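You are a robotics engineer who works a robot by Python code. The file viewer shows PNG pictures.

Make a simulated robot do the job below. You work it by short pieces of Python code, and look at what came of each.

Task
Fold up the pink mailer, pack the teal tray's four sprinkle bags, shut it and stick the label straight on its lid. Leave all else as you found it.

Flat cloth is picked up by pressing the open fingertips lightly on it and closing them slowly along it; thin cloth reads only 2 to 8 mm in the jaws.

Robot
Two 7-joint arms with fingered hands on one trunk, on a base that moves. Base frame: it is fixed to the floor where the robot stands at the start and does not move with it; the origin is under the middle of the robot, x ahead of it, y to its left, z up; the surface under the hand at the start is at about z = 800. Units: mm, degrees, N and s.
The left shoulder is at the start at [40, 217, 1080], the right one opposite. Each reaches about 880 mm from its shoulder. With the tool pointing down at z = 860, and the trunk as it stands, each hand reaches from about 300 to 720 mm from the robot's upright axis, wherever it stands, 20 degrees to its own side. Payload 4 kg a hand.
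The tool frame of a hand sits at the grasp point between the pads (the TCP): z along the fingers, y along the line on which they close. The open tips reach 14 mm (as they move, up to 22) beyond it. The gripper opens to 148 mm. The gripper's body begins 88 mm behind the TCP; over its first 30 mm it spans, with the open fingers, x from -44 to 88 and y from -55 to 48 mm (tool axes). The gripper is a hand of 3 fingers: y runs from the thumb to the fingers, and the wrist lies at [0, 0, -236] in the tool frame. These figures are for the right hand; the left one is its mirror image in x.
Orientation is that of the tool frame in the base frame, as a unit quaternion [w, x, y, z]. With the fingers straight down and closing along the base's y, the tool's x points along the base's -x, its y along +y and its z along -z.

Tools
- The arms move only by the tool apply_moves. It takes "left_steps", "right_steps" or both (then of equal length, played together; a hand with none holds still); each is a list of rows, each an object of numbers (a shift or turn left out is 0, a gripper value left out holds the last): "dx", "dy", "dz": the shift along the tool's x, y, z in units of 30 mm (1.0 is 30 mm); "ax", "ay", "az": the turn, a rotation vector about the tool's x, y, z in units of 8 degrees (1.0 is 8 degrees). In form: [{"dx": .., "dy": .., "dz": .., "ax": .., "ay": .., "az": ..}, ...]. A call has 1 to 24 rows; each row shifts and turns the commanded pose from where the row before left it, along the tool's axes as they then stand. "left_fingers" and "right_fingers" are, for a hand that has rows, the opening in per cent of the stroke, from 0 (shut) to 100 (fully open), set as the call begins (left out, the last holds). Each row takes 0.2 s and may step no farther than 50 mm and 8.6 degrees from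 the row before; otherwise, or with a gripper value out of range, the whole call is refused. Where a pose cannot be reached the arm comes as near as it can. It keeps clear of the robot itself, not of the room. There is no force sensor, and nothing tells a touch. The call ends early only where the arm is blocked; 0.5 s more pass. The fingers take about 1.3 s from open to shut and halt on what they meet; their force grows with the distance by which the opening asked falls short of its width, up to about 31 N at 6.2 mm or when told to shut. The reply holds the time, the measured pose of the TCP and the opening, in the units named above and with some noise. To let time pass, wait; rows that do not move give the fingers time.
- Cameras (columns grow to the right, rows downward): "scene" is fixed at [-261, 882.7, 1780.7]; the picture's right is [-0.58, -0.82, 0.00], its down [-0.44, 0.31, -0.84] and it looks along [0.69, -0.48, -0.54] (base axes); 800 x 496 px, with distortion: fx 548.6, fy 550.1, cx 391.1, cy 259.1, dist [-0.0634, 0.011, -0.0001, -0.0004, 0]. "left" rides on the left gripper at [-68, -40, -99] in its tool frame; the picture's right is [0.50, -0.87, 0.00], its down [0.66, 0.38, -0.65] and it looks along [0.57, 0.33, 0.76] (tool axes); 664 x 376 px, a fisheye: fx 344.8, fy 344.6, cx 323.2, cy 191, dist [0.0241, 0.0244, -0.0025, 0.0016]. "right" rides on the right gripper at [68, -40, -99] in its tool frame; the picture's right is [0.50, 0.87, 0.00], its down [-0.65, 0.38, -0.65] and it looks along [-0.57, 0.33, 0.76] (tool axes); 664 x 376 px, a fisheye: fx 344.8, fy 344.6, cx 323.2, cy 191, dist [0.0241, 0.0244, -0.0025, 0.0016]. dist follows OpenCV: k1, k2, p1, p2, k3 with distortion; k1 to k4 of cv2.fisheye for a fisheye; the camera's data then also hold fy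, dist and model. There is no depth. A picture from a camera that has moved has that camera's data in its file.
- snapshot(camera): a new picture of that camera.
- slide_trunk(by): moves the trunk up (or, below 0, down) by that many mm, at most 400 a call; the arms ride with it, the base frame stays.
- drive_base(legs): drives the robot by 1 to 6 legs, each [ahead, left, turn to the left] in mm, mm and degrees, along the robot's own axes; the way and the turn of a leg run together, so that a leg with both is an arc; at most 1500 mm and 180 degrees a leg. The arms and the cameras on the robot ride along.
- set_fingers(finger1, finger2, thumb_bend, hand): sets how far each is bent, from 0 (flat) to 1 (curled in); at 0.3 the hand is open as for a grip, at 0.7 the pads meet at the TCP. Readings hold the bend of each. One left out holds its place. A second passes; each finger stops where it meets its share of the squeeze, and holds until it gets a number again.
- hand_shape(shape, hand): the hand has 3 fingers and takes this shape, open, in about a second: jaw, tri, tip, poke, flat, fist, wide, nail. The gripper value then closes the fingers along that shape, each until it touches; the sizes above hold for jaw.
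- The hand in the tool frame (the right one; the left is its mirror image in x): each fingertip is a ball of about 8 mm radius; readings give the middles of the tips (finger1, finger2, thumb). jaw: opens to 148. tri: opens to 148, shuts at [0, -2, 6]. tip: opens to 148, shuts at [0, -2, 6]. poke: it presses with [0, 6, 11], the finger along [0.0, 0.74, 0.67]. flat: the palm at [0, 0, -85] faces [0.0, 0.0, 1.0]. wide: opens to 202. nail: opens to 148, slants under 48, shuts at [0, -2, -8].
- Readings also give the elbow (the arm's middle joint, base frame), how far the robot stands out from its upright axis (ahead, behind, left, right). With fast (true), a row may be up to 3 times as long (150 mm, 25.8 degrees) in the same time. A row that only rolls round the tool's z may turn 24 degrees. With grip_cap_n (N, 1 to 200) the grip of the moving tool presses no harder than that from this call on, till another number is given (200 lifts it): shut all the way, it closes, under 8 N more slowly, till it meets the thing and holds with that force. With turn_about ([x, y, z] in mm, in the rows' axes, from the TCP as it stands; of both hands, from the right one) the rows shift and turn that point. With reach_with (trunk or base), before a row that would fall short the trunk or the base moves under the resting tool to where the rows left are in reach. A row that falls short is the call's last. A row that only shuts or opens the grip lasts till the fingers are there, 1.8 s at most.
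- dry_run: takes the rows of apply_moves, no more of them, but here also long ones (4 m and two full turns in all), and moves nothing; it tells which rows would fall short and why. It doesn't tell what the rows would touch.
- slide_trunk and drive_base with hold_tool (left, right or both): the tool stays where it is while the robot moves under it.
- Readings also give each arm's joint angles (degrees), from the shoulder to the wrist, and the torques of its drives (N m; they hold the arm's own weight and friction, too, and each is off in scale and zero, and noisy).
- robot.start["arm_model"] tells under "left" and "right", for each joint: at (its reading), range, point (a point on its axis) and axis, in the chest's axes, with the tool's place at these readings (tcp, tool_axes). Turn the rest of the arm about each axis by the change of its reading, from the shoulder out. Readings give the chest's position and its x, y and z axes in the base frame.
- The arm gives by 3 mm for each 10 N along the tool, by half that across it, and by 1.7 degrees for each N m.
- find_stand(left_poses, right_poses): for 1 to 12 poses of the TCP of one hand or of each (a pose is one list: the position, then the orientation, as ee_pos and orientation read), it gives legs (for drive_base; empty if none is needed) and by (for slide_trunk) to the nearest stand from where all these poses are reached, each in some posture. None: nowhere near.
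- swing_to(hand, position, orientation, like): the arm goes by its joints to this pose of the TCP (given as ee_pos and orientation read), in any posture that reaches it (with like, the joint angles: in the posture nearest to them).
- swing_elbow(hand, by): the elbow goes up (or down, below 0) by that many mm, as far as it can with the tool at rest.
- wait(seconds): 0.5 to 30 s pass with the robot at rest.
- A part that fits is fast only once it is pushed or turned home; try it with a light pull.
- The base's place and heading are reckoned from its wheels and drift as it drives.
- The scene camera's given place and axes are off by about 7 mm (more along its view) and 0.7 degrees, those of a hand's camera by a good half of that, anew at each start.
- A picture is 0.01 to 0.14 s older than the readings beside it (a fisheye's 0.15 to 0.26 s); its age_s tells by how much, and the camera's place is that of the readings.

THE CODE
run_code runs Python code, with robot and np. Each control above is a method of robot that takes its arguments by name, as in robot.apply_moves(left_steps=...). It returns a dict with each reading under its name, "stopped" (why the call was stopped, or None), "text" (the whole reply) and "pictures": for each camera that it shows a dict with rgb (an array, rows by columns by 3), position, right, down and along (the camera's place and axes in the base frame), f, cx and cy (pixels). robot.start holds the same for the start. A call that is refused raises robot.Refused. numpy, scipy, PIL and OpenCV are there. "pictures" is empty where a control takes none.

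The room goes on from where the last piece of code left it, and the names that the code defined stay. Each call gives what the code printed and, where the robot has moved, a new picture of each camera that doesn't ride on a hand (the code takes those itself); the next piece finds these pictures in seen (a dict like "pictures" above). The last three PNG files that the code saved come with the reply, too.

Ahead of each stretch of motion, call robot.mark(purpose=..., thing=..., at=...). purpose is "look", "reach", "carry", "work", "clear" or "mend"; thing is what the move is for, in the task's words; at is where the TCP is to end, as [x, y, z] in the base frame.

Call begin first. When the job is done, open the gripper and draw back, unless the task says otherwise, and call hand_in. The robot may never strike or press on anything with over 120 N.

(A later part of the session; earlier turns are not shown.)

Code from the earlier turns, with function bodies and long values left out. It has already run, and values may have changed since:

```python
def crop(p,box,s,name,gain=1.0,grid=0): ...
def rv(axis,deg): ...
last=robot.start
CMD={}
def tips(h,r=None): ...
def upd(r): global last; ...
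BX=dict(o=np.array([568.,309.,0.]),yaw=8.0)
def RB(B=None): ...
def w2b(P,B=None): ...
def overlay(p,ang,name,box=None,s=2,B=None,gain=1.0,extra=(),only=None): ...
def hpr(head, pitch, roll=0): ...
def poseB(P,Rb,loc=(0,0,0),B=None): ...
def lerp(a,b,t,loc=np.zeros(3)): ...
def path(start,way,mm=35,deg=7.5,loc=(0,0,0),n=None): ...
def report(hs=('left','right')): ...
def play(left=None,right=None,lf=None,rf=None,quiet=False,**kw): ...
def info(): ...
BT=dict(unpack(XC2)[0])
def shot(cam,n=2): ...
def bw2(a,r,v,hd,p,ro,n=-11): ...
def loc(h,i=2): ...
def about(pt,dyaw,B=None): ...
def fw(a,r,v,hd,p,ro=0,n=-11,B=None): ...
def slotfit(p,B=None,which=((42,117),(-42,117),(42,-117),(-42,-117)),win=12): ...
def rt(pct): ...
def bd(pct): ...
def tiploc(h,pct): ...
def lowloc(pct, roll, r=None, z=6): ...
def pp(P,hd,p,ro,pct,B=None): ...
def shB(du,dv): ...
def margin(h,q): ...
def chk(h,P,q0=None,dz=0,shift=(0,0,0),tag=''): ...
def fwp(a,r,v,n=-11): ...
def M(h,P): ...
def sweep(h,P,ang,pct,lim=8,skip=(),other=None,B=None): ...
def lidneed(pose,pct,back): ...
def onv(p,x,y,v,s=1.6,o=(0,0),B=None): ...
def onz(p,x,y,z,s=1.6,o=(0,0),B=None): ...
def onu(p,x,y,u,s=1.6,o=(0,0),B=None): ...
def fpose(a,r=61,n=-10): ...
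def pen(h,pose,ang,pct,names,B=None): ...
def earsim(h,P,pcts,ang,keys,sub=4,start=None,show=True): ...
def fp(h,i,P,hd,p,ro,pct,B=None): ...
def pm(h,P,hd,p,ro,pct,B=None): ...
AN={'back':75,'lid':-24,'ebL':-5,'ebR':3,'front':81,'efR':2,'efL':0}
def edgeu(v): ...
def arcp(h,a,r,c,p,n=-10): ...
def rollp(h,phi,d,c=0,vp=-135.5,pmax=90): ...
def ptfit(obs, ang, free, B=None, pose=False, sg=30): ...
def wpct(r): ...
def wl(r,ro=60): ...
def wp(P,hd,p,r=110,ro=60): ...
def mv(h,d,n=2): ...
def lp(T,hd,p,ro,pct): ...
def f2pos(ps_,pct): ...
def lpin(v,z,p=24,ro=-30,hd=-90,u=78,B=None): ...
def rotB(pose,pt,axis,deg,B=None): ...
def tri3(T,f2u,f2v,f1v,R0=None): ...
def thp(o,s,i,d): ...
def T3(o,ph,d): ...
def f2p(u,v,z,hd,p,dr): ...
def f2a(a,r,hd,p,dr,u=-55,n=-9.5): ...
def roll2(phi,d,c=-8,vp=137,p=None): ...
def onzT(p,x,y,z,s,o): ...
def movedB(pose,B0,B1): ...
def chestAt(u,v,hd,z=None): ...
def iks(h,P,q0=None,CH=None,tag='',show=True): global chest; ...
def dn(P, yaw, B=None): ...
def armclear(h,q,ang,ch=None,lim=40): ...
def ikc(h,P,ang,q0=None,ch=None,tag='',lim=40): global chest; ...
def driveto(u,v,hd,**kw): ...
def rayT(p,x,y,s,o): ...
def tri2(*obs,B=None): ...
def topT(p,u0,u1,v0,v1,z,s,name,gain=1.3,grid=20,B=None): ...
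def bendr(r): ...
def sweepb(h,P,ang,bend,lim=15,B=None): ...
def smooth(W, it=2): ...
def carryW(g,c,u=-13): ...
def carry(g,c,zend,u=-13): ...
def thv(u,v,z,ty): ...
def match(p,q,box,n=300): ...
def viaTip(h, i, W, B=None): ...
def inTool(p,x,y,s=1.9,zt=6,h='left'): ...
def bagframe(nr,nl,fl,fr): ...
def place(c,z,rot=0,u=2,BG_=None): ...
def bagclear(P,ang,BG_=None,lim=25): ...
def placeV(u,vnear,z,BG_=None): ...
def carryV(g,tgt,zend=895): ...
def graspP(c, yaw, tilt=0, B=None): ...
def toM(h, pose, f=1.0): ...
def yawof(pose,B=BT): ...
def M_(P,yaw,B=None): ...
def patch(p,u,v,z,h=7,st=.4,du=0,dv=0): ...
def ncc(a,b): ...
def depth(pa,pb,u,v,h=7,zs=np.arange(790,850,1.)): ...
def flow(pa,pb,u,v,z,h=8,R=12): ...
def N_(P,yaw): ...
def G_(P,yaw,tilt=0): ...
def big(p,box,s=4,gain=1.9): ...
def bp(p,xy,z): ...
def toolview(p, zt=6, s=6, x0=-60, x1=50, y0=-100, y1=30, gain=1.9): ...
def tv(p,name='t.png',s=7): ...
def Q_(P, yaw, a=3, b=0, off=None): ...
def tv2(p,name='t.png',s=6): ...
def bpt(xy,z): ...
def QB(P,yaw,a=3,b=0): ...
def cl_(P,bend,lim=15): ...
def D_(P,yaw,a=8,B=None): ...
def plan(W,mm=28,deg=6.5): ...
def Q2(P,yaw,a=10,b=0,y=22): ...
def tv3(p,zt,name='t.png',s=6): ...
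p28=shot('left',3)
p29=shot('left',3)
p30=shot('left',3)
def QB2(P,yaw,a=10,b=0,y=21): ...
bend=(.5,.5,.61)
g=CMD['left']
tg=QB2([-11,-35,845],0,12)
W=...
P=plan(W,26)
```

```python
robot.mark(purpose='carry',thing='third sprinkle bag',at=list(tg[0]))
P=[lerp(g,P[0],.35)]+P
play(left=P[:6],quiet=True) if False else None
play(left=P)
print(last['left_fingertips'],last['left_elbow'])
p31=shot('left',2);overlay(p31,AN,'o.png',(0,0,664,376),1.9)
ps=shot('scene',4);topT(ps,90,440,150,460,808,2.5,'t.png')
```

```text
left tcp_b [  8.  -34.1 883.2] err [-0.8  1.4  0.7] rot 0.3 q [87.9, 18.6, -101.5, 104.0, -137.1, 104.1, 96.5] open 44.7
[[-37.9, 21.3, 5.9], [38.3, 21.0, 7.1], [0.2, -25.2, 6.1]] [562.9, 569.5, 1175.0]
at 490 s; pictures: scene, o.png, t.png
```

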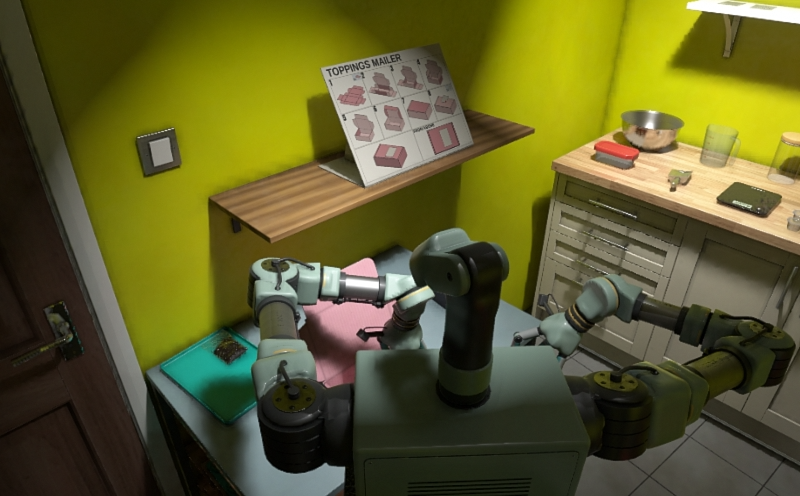

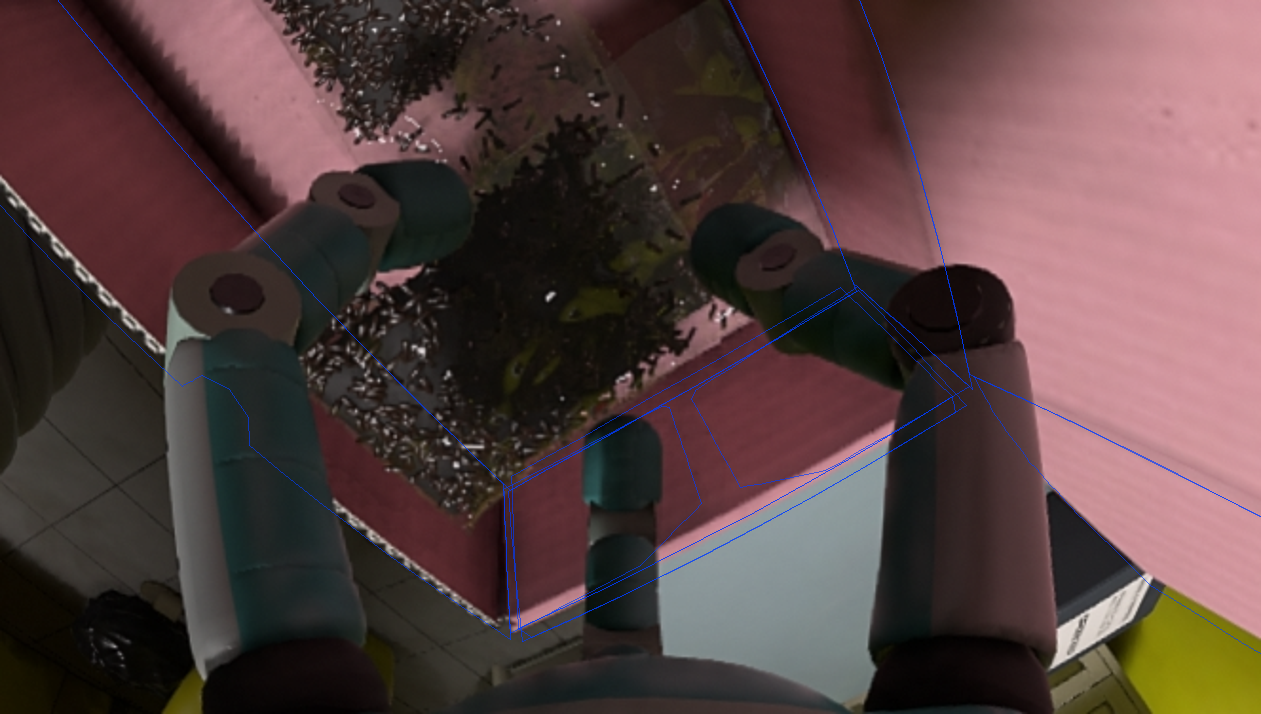

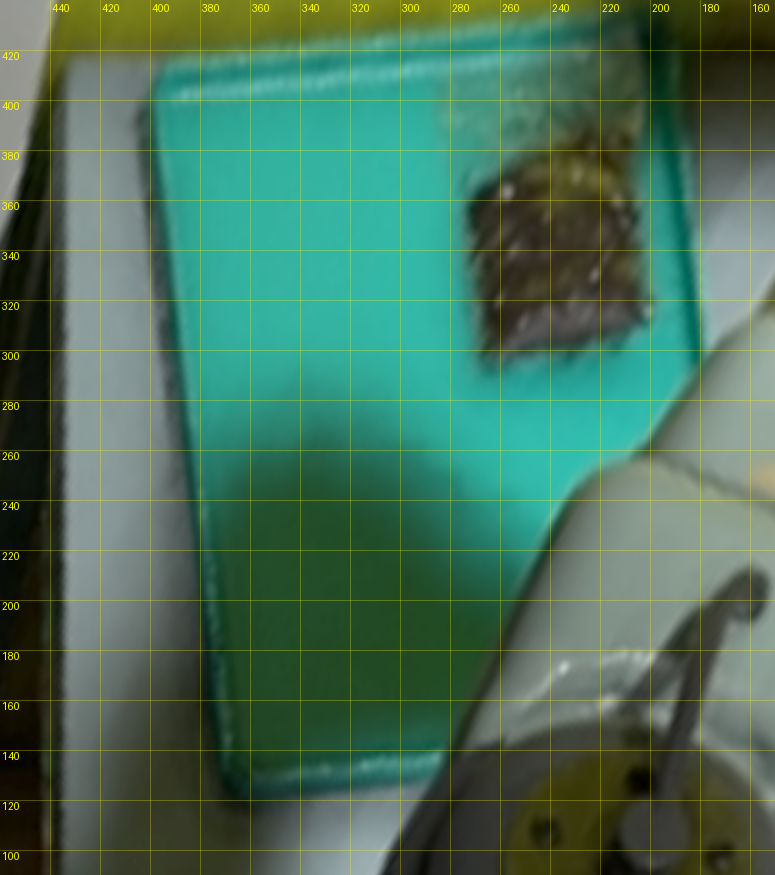

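```python
tg=QB2([-9,-34,845],0,12)
play(left=path(CMD['left'],[(tg[0]+[0,0,8],tg[1])],mm=11)+[(tg[0]+[0,0,3],tg[1]),tg]);print(w2b(tips('left')).round(1))
p32=shot('left',2);crop(p32,(0,0,664,376),1.9,'l0.png',1.6)
robot.mark(purpose='clear',thing='third sprinkle bag',at=list(tg[0]+[0,0,70]))
upd(robot.set_fingers(finger1=0.46,finger2=0.46,hand='left'));print(last['left_fingertips'],last['left_bend'])
p33=shot('left',2);crop(p33,(0,0,664,376),1.9,'l.png',1.6)
```

```text
left tcp_b [  9.3 -32.9 854.9] err [-1.5  1.6  2.4] rot 0.3 q [84.8, 18.6, -102.7, 102.6, -139.4, 101.8, 97.3] open 44.4
[[-10.4   4.9 844.8]
 [ -9.7 -71.3 843.7]
 [ 35.2 -33.1 854.1]]
[[-44.6, 26.2, 5.8], [44.6, 26.0, 6.0], [0.2, -25.2, 6.1]] [0.46, 0.46, 0.61]
at 492 s; pictures: scene, l0.png, l.png
```

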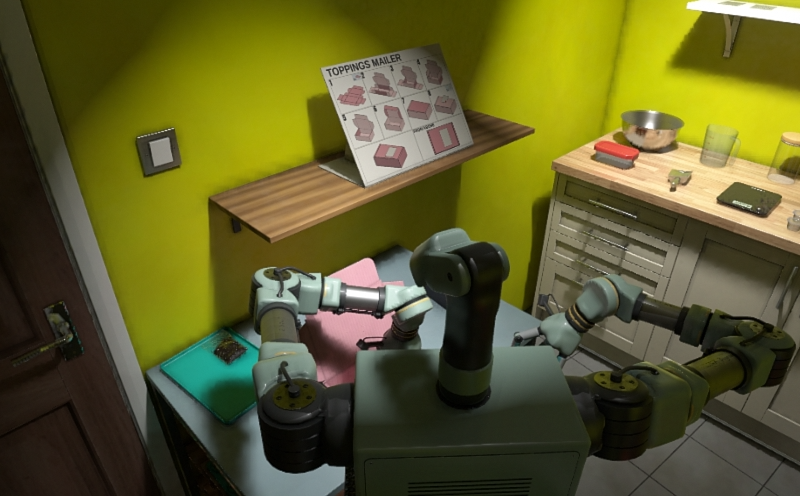

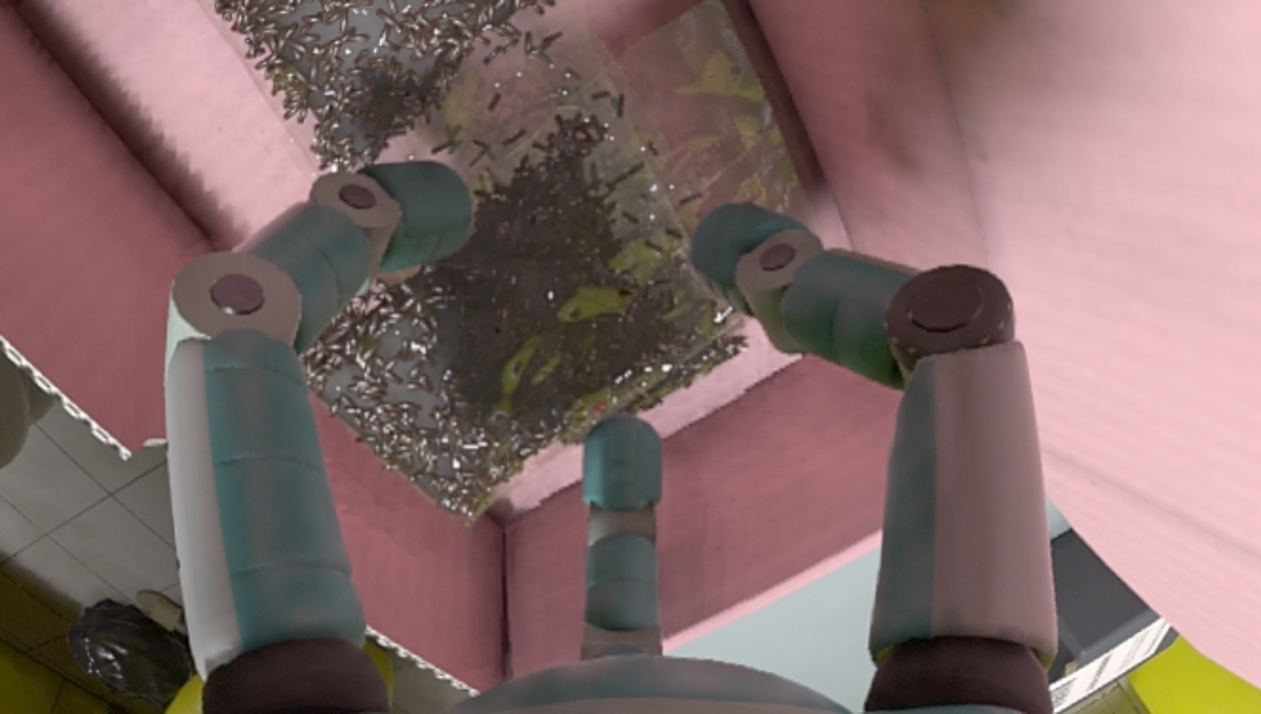

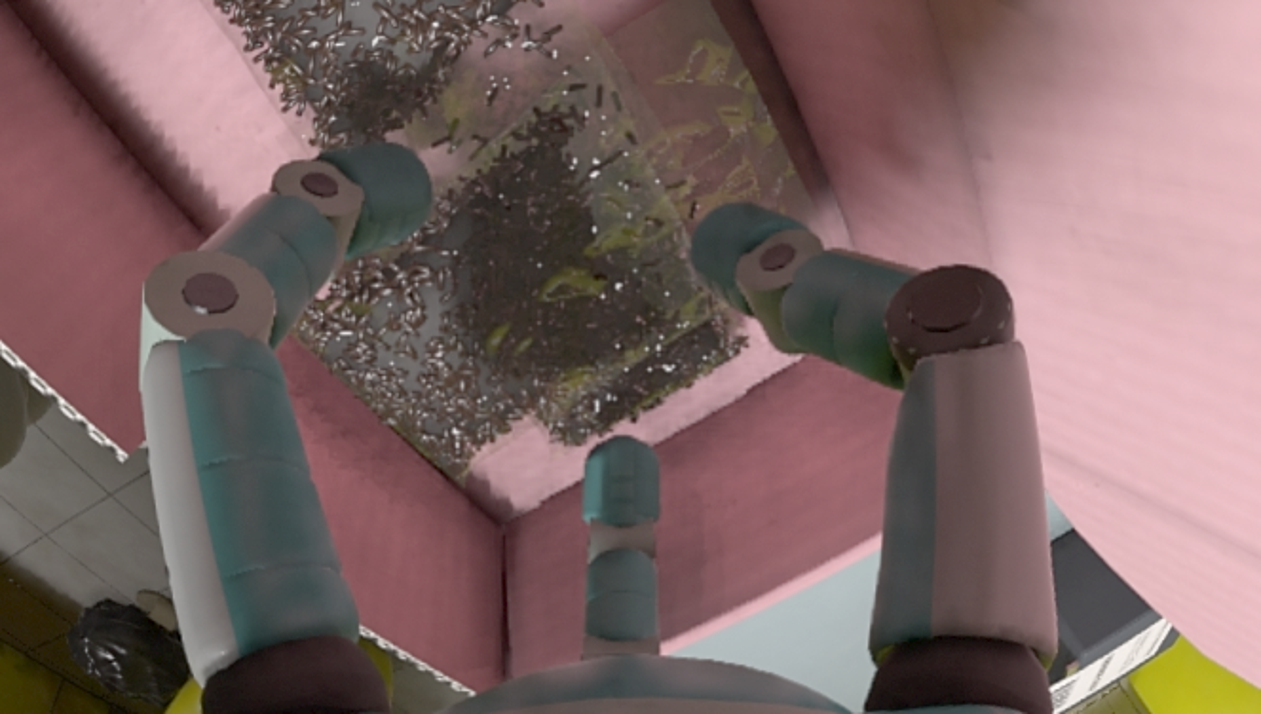

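```python
g=CMD['left'];bend=(.46,.46,.61);OFF=np.array([-.6,.5,2.3])
a=Q2([257,326,832],3,8,y=26)
W=[g,(g[0]+[0,0,50],g[1]),D_([-58,50,915],0,5),D_([-62,140,916],0,0),D_([-60,228,914],0,0),D_([-26,295,910],0,0),D_([14,358,903],0,0),D_([140,355,888],2,4),Q2([250,328,856],3,8,y=26),a]
P=path(W[0],smooth(W)[1:],mm=36,deg=7.8);ikc('left',P,AN);c=cl_(P,bend,20);print(c)
if min([v[0] for v in c.values()]+[99])>=12:
    robot.mark(purpose='mend',thing='teal tray',at=list(a[0]))
    play(left=P);print(w2b(tips('left'),BT).round(1))
    p34=shot('left',3);crop(p34,(0,0,664,376),1.9,'l.png',1.4);topT(p34,110,440,160,420,817,3,'t.png',gain=1.6);print(w2b(p34['position'],BT))
```

```text
left 20 worst 0.0 marg 5 q4 71..139 [  80.   61.  -98.   71. -119.   80.   35.] elb [ 125.  467. 1156.] {}
{}
left tcp_b [347.5 276.  842.4] err [ 2.9 -2.1  3.4] rot 0.3 q [82.4, 61.5, -99.8, 72.7, -119.0, 81.5, 35.1] open 52.8
[[257.9 367.9 833.2]
 [262.8 278.8 832.9]
 [311.1 325.8 839.8]]
[306.2 398.5 952.2]
at 497 s; pictures: scene, l.png, t.png
```

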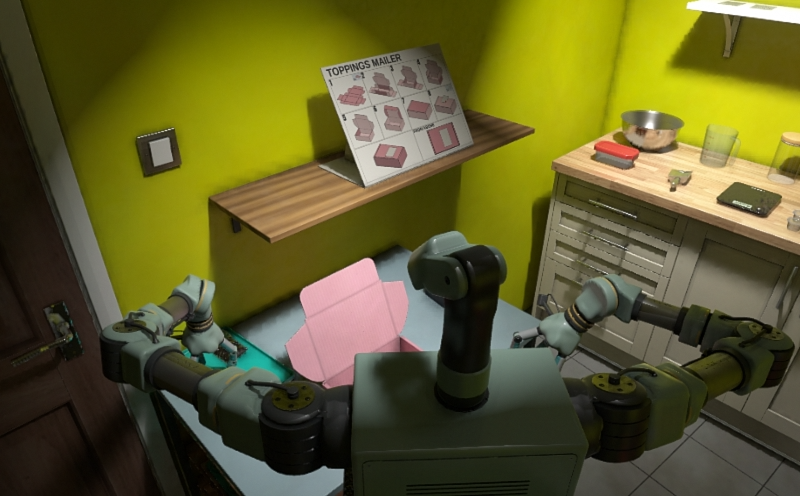

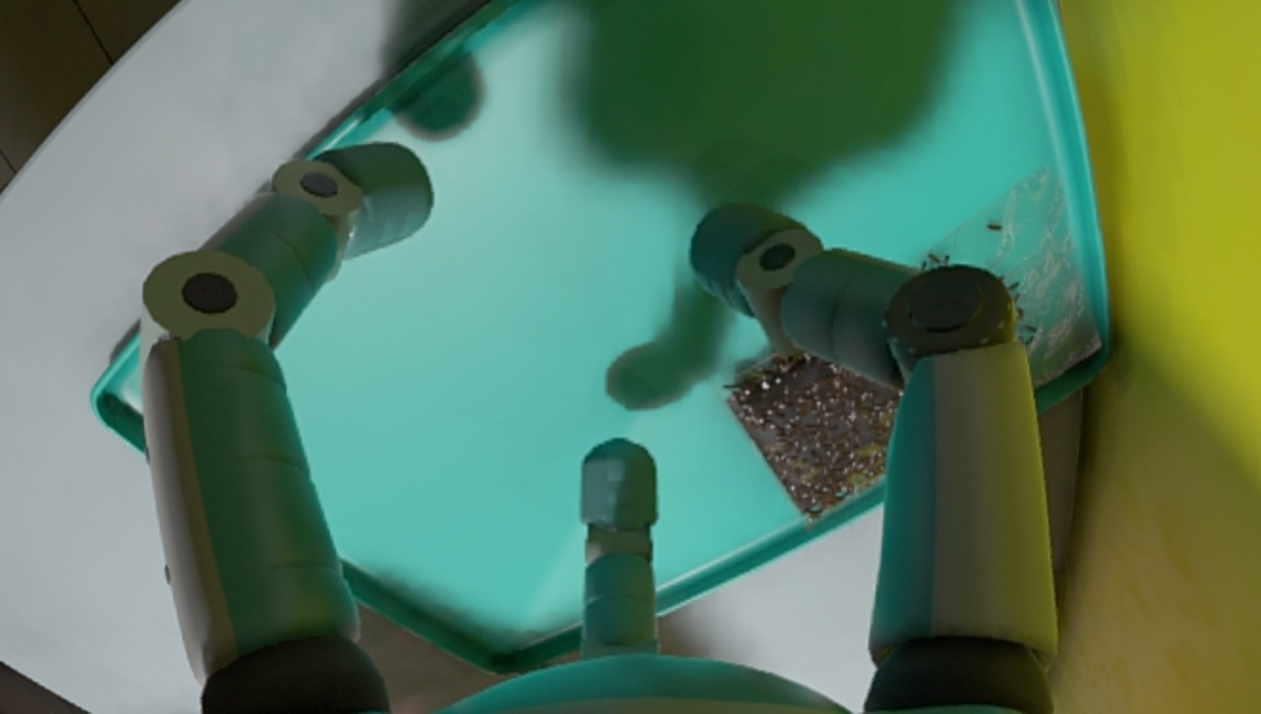

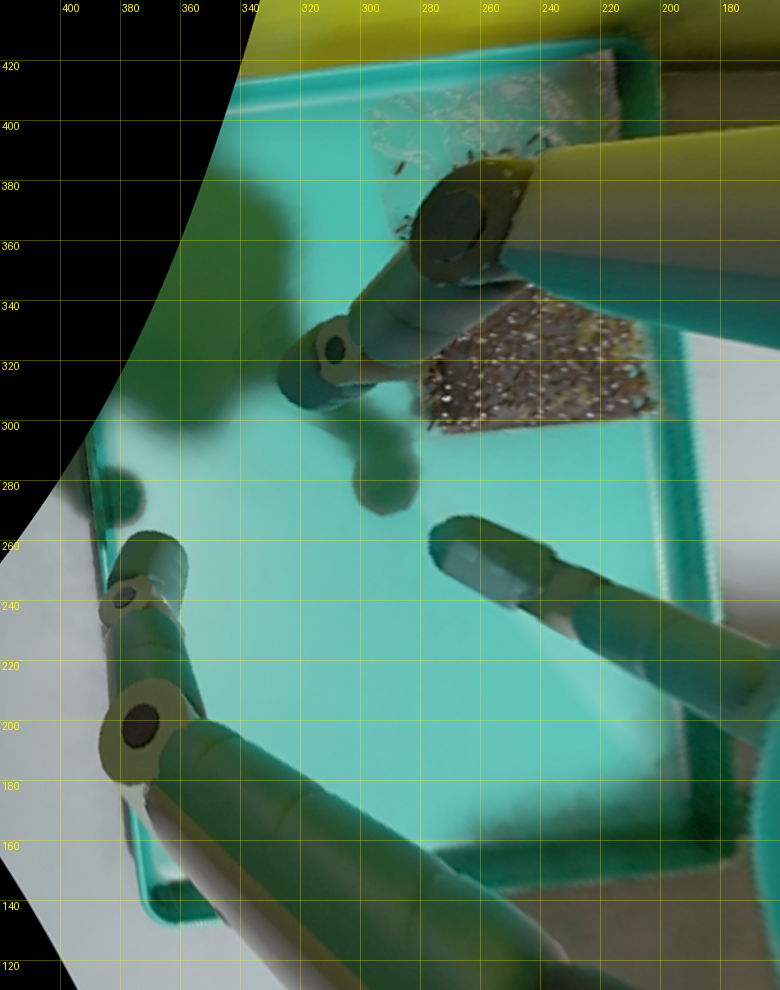

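```python
OFF=np.array([0,0,2.5])
W=[CMD['left'],Q2([257,328,816.5],2,8,y=26),Q2([257,334,816.5],2,8,y=26),Q2([255,366,816.5],1,8,y=26)]
robot.mark(purpose='mend',thing='teal tray',at=list(W[-1][0]))
play(left=path(W[0],smooth(W,1)[1:],mm=7));print(w2b(tips('left'),BT).round(1))
p35=shot('left',3);crop(p35,(0,0,664,376),1.9,'l.png',1.4);topT(p35,110,440,190,450,817,3,'t.png',gain=1.6);print(w2b(p35['position'],BT))
```

```text
left tcp_b [342.6 318.4 824.7] err [0.7 0.6 1.4] rot 0.1 q [79.3, 66.8, -99.2, 75.6, -118.0, 77.2, 32.8] open 53.0
[[254.5 413.1 815.2]
 [256.6 322.  815.2]
 [306.4 367.3 822.2]]
[302.6 440.9 933.2]
at 499 s; pictures: scene, l.png, t.png
```

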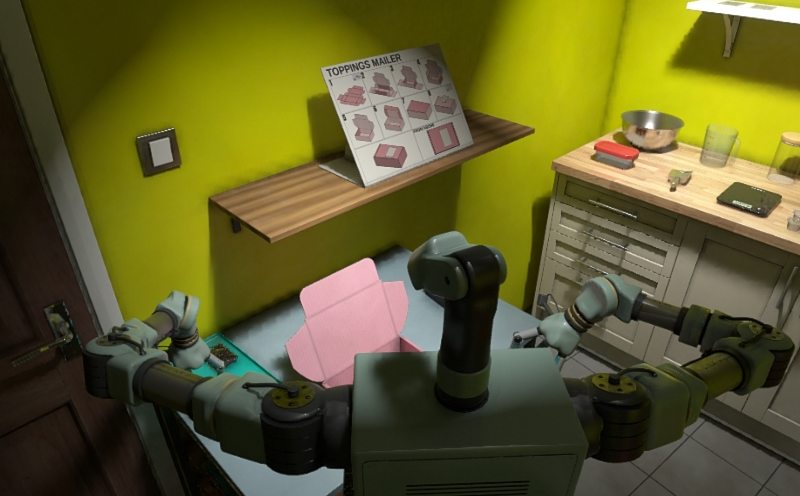

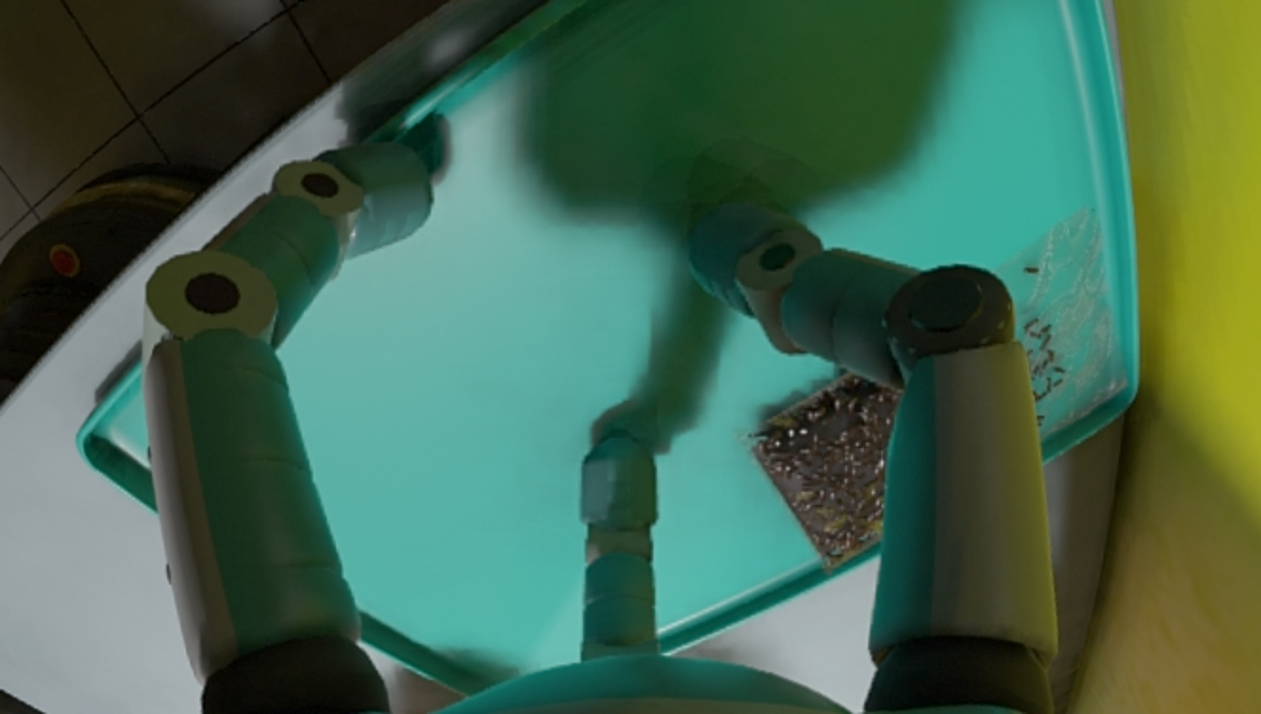

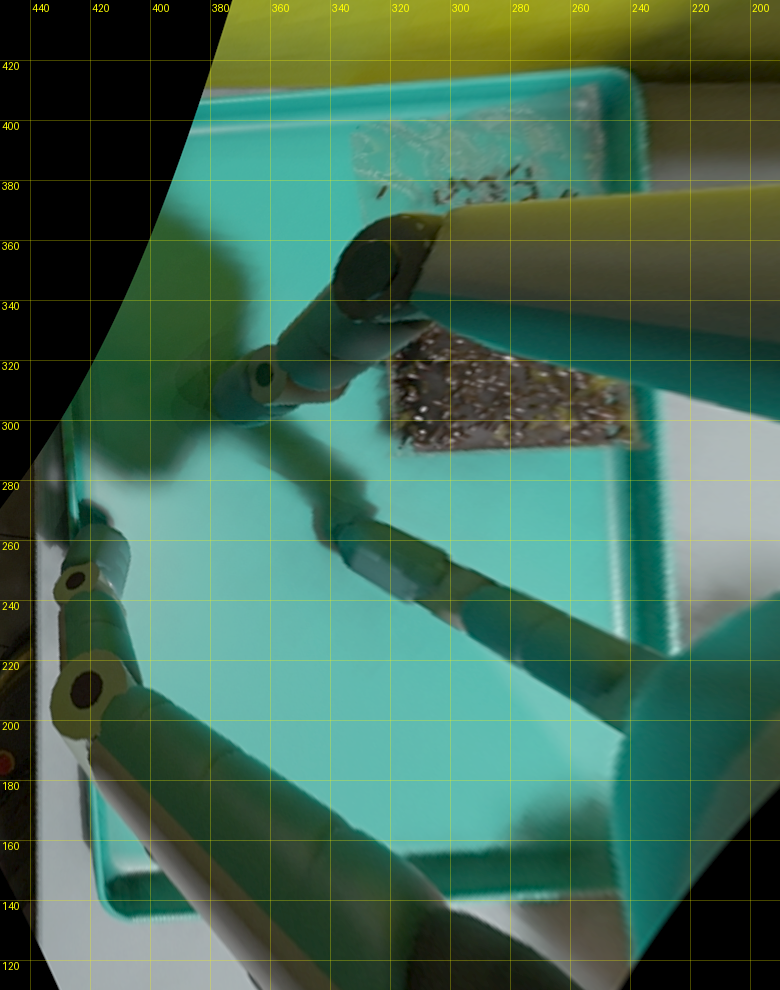

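```python
a=Q2([343,275,833],4,12)
W=[CMD['left'],Q2([257,360,832],1,8,y=26),Q2([300,315,846],3,10),Q2([340,277,843],4,12),a]
robot.mark(purpose='reach',thing='fourth sprinkle bag',at=list(a[0]))
P=path(W[0],smooth(W)[1:],mm=20);ikc('left',P,AN)
play(left=P);print(w2b(tips('left'),BT).round(1))
p36=shot('left',3);crop(p36,(0,0,664,376),1.9,'l.png',1.4);topT(p36,260,440,200,360,813,5,'t.png',gain=1.6);print(w2b(p36['position'],BT))
```

```text
left 7 worst 0.0 marg 34 q4 36..73 [  80.   42.  -99.   36. -112.   78.   19.] elb [ 137.  352. 1137.] {}
left tcp_b [425.3 231.4 842.2] err [-0.2  3.4  1.6] rot 0.3 q [80.4, 44.9, -96.7, 40.2, -115.2, 79.5, 21.1] open 53.4
[[335.7 324.5 830.8]
 [342.2 233.6 830.8]
 [388.9 281.5 841.4]]
[375.1 353.1 952. ]
at 502 s; pictures: scene, l.png, t.png
```

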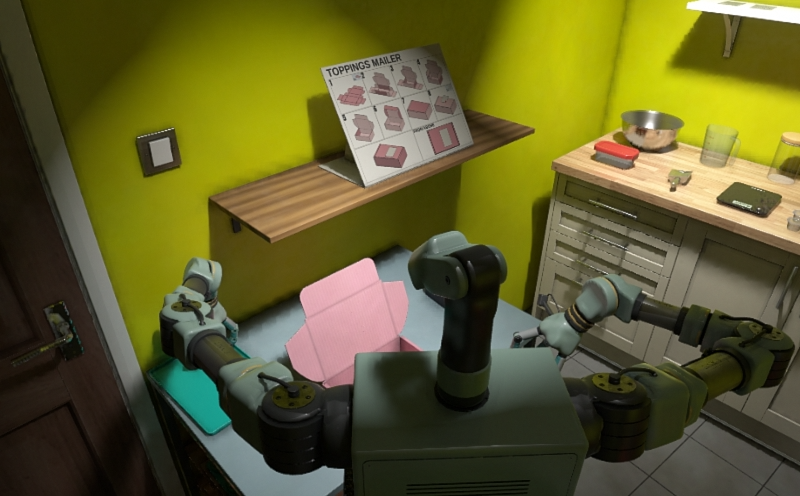

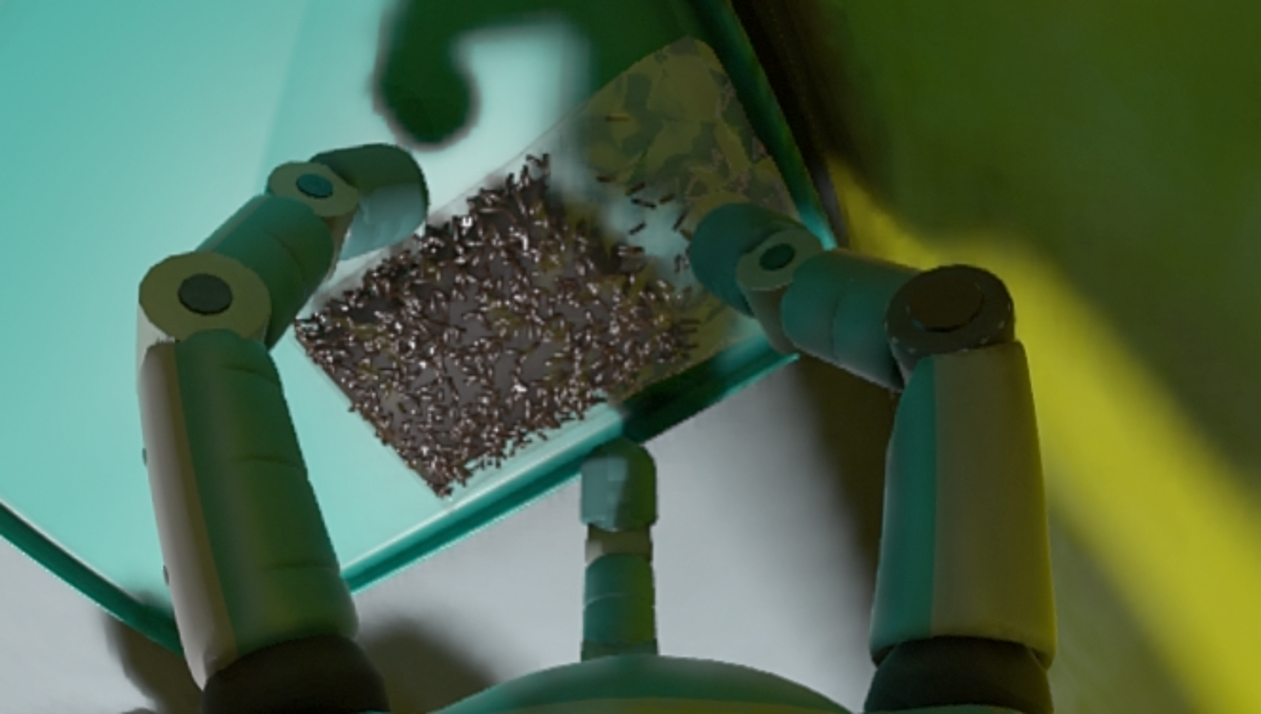

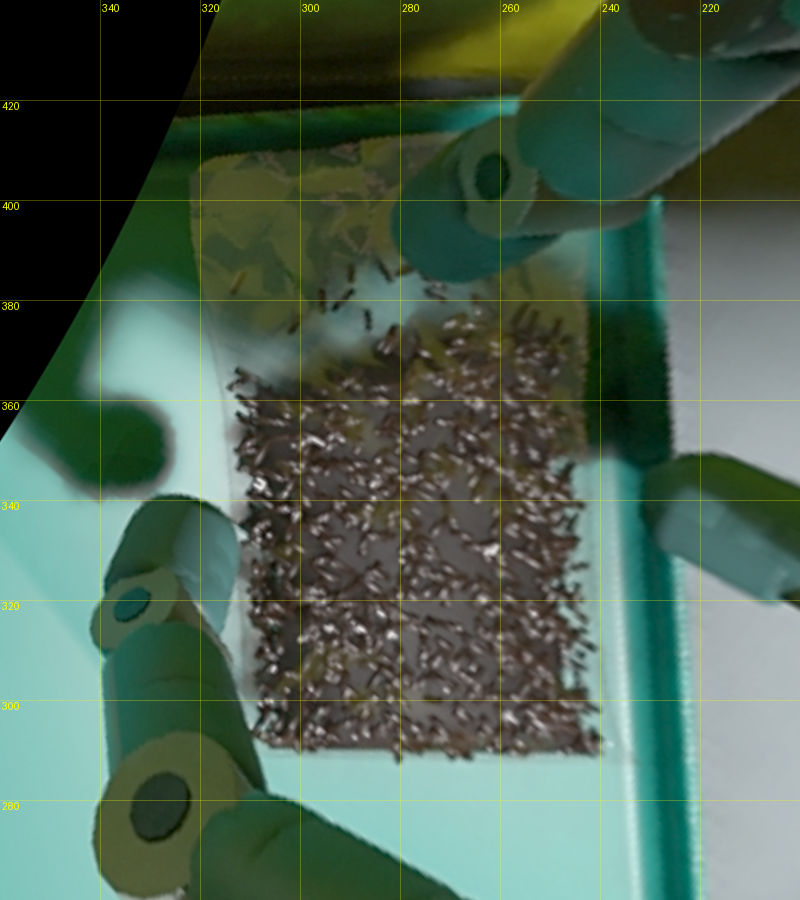

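```python
def dB(d,pose=None):
    pose=pose or CMD['left'];return (pose[0]+RB(BT)@np.array(d,float),pose[1])
play(left=[dB(d) for d in ([0,3,-2],[-.3,6,-4.5],[-.6,8.5,-7],[-1,11,-9.5],[-1.2,13,-11.3])]);print(w2b(tips('left'),BT).round(1))
p37=shot('left',3);crop(p37,(0,0,664,376),1.9,'l.png',1.4);topT(p37,260,440,200,360,811,5,'t.png',gain=1.6)
```

```text
left tcp_b [423.4 241.1 831.8] err [-1.   0.1  2.5] rot 0.2 q [79.2, 46.3, -96.3, 41.4, -114.9, 78.1, 21.6] open 53.4
[[333.8 334.2 820.3]
 [340.8 241.1 820.4]
 [387.  291.2 831. ]]
at 503 s; pictures: scene, l.png, t.png
```

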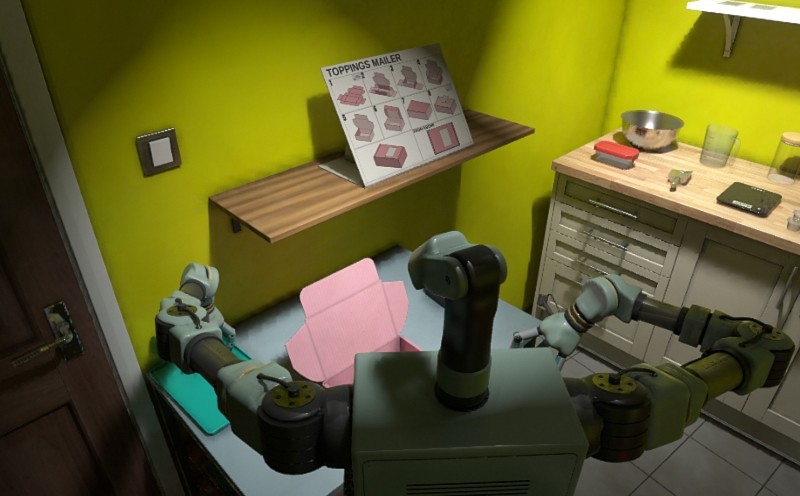

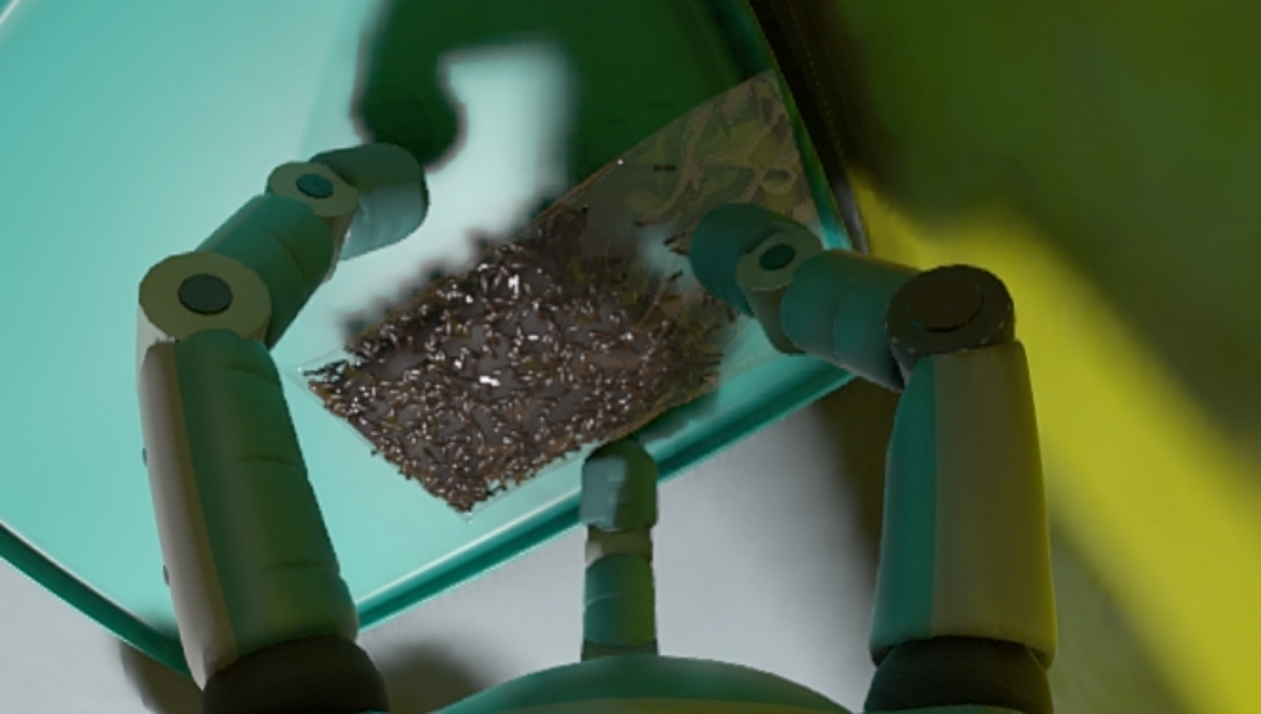

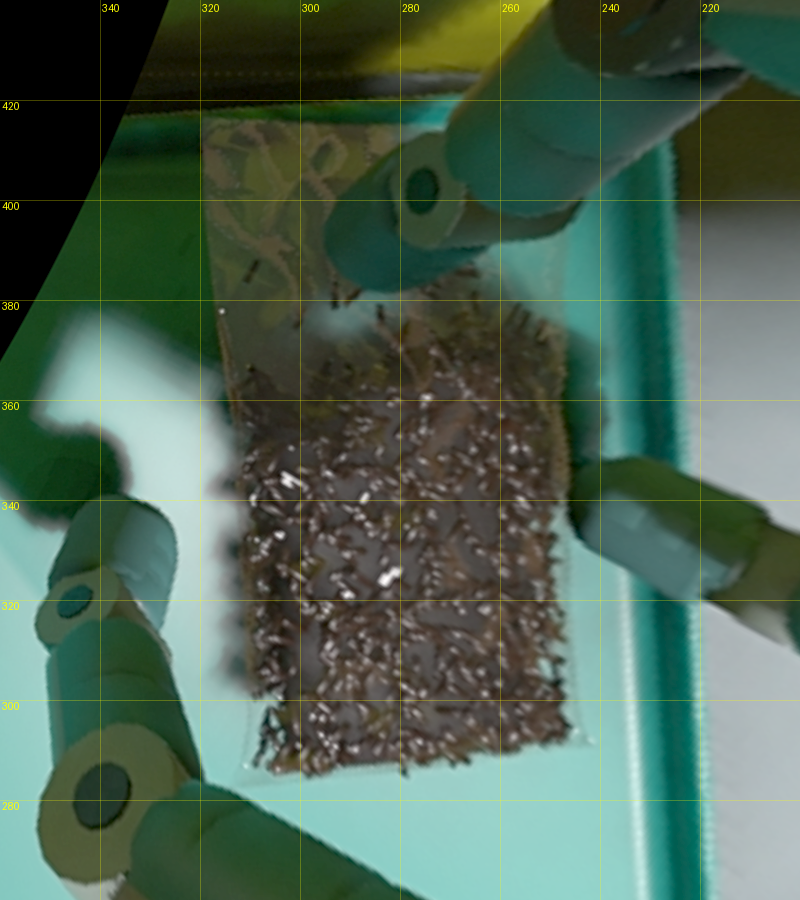

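```python
play(left=[dB(d) for d in ([-.7,3,0],[-1.4,6.5,0],[-2,10,0],[-2,10,3],[-1.5,6,6],[-1,2,7])]);print(w2b(tips('left'),BT).round(1))
upd(robot.set_fingers(finger1=0.48,finger2=0.48,hand='left'));print(w2b(tips('left'),BT).round(1))
p38=shot('left',3);crop(p38,(0,0,664,376),1.9,'l.png',1.4);topT(p38,260,440,200,360,811,5,'t.png',gain=1.6);print(w2b(p38['position'],BT))
```

```text
left tcp_b [422.  243.4 836.4] err [-1.3  0.4  0.1] rot 0.3 q [79.9, 47.4, -96.6, 43.6, -115.6, 78.7, 22.6] open 53.4
[[332.4 336.6 825. ]
 [339.5 243.4 825. ]
 [385.6 293.5 835.6]]
[[333.5 332.9 825.9]
 [340.4 247.5 825.9]
 [385.7 293.1 835.8]]
[370.6 365.9 948.9]
at 506 s; pictures: scene, l.png, t.png
```

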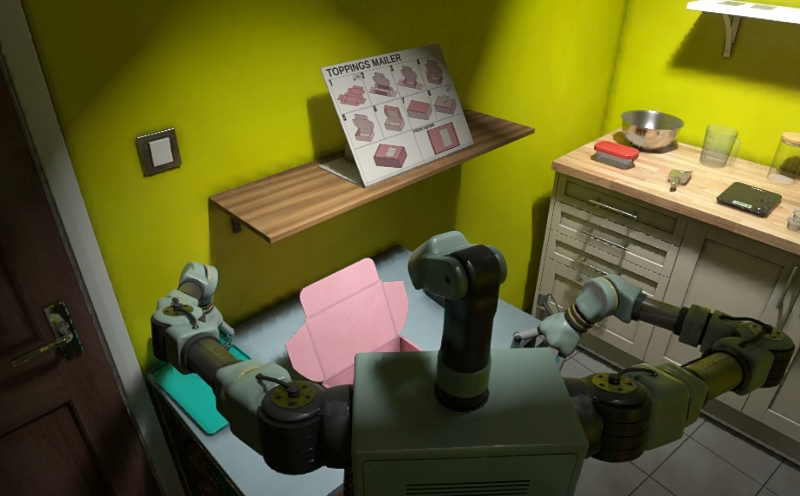

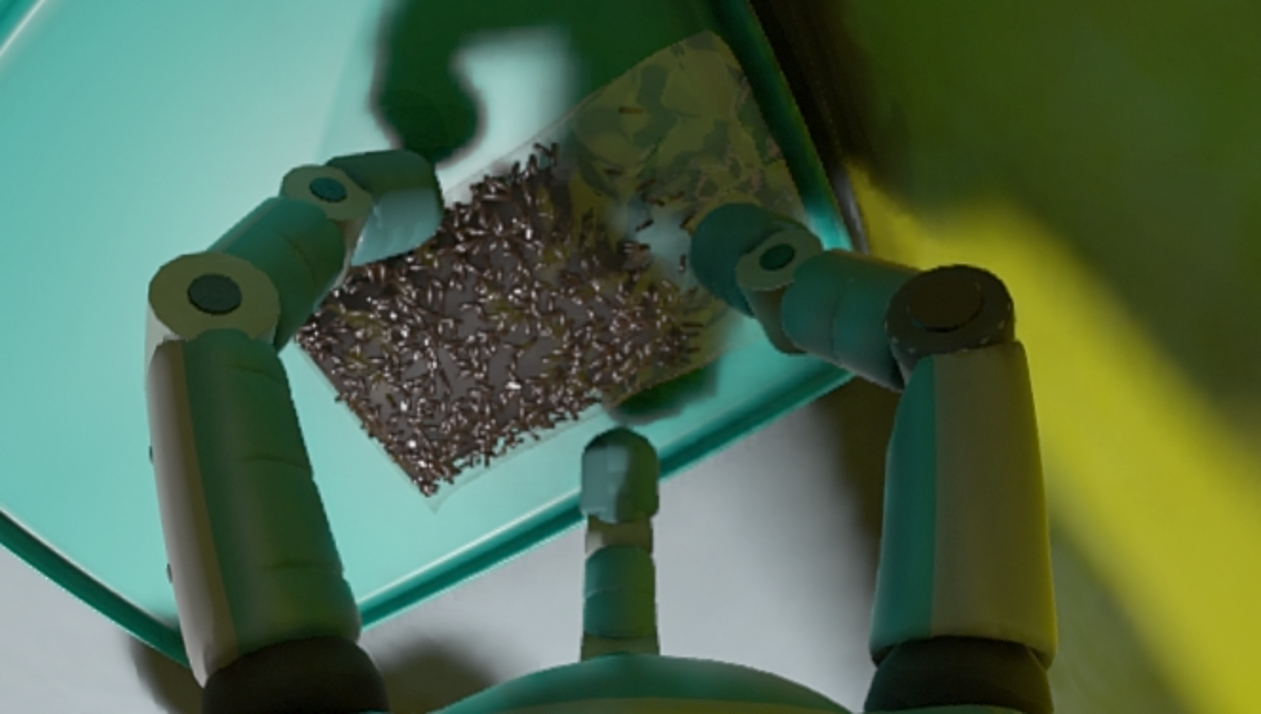

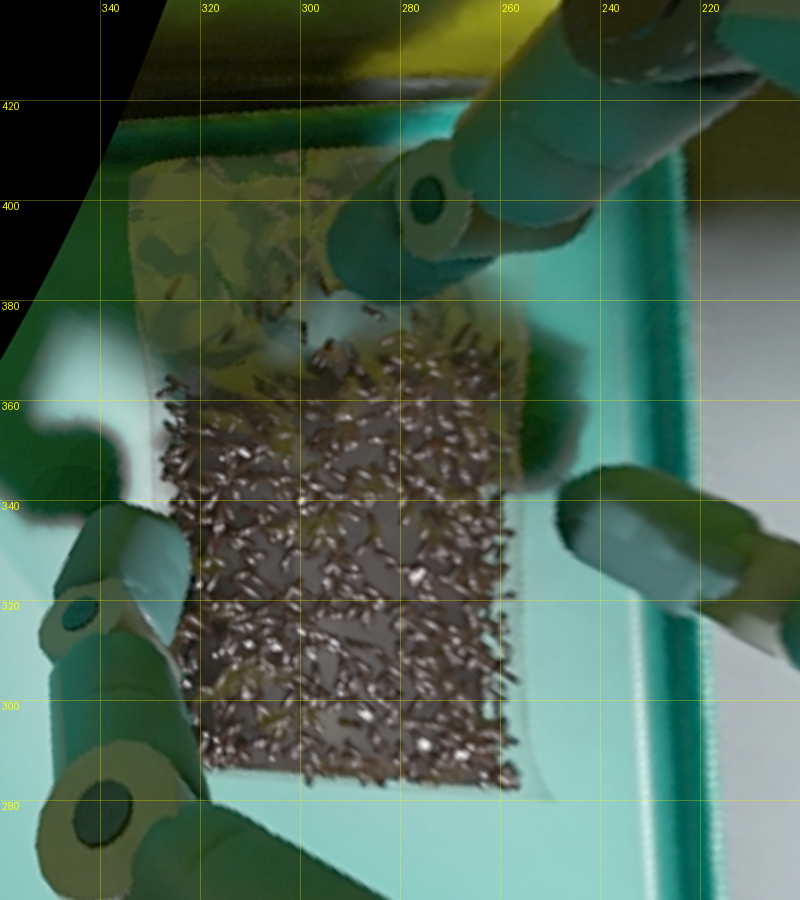

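```python
OFF=np.array([-1,.3,2.0])
play(left=[Q2([339.5,292,822.5],2.5,12),Q2([339.5,292.3,819],2,12)]);print(w2b(tips('left'),BT).round(1))
p39=shot('left',3);crop(p39,(0,0,664,376),1.9,'l0.png',1.4)
zt=w2b(tips('left'),BT)[:2,2].mean()
if zt>820.3: play(left=[dB([0,0,819.3-zt])]);print(w2b(tips('left'),BT).round(1))
upd(robot.set_fingers(finger1=0.56,finger2=0.56,hand='left'));print(last['left_fingertips'],last['left_bend'])
upd(robot.wait(seconds=0.5));print(last['left_fingertips'],last['left_bend']);report(('left',))
p40=shot('left',3);crop(p40,(0,0,664,376),1.9,'l.png',1.4);tv3(p40,14)
```

```text
left tcp_b [421.4 244.6 830.5] err [-1.7  0.3  3.4] rot 0.3 q [78.8, 47.3, -96.0, 42.7, -114.5, 77.4, 19.8] open 49.5
[[335.3 334.4 820.2]
 [339.1 249.  820.1]
 [385.  293.8 829.7]]
[[-40.1, 23.1, 7.1], [40.3, 22.4, 4.7], [0.2, -25.2, 6.1]] [0.49, 0.49, 0.61]
[[-40.1, 23.1, 7.1], [40.3, 22.4, 4.7], [0.2, -25.2, 6.1]] [0.49, 0.49, 0.61]
left tcp_b [421.5 243.5 831.4] err [-1.6 -0.8  4.3] rot 0.3 q [78.9, 47.3, -96.0, 42.7, -114.4, 77.5, 19.7] open 47.0
at 509 s; pictures: scene, l0.png, l.png, t.png
```

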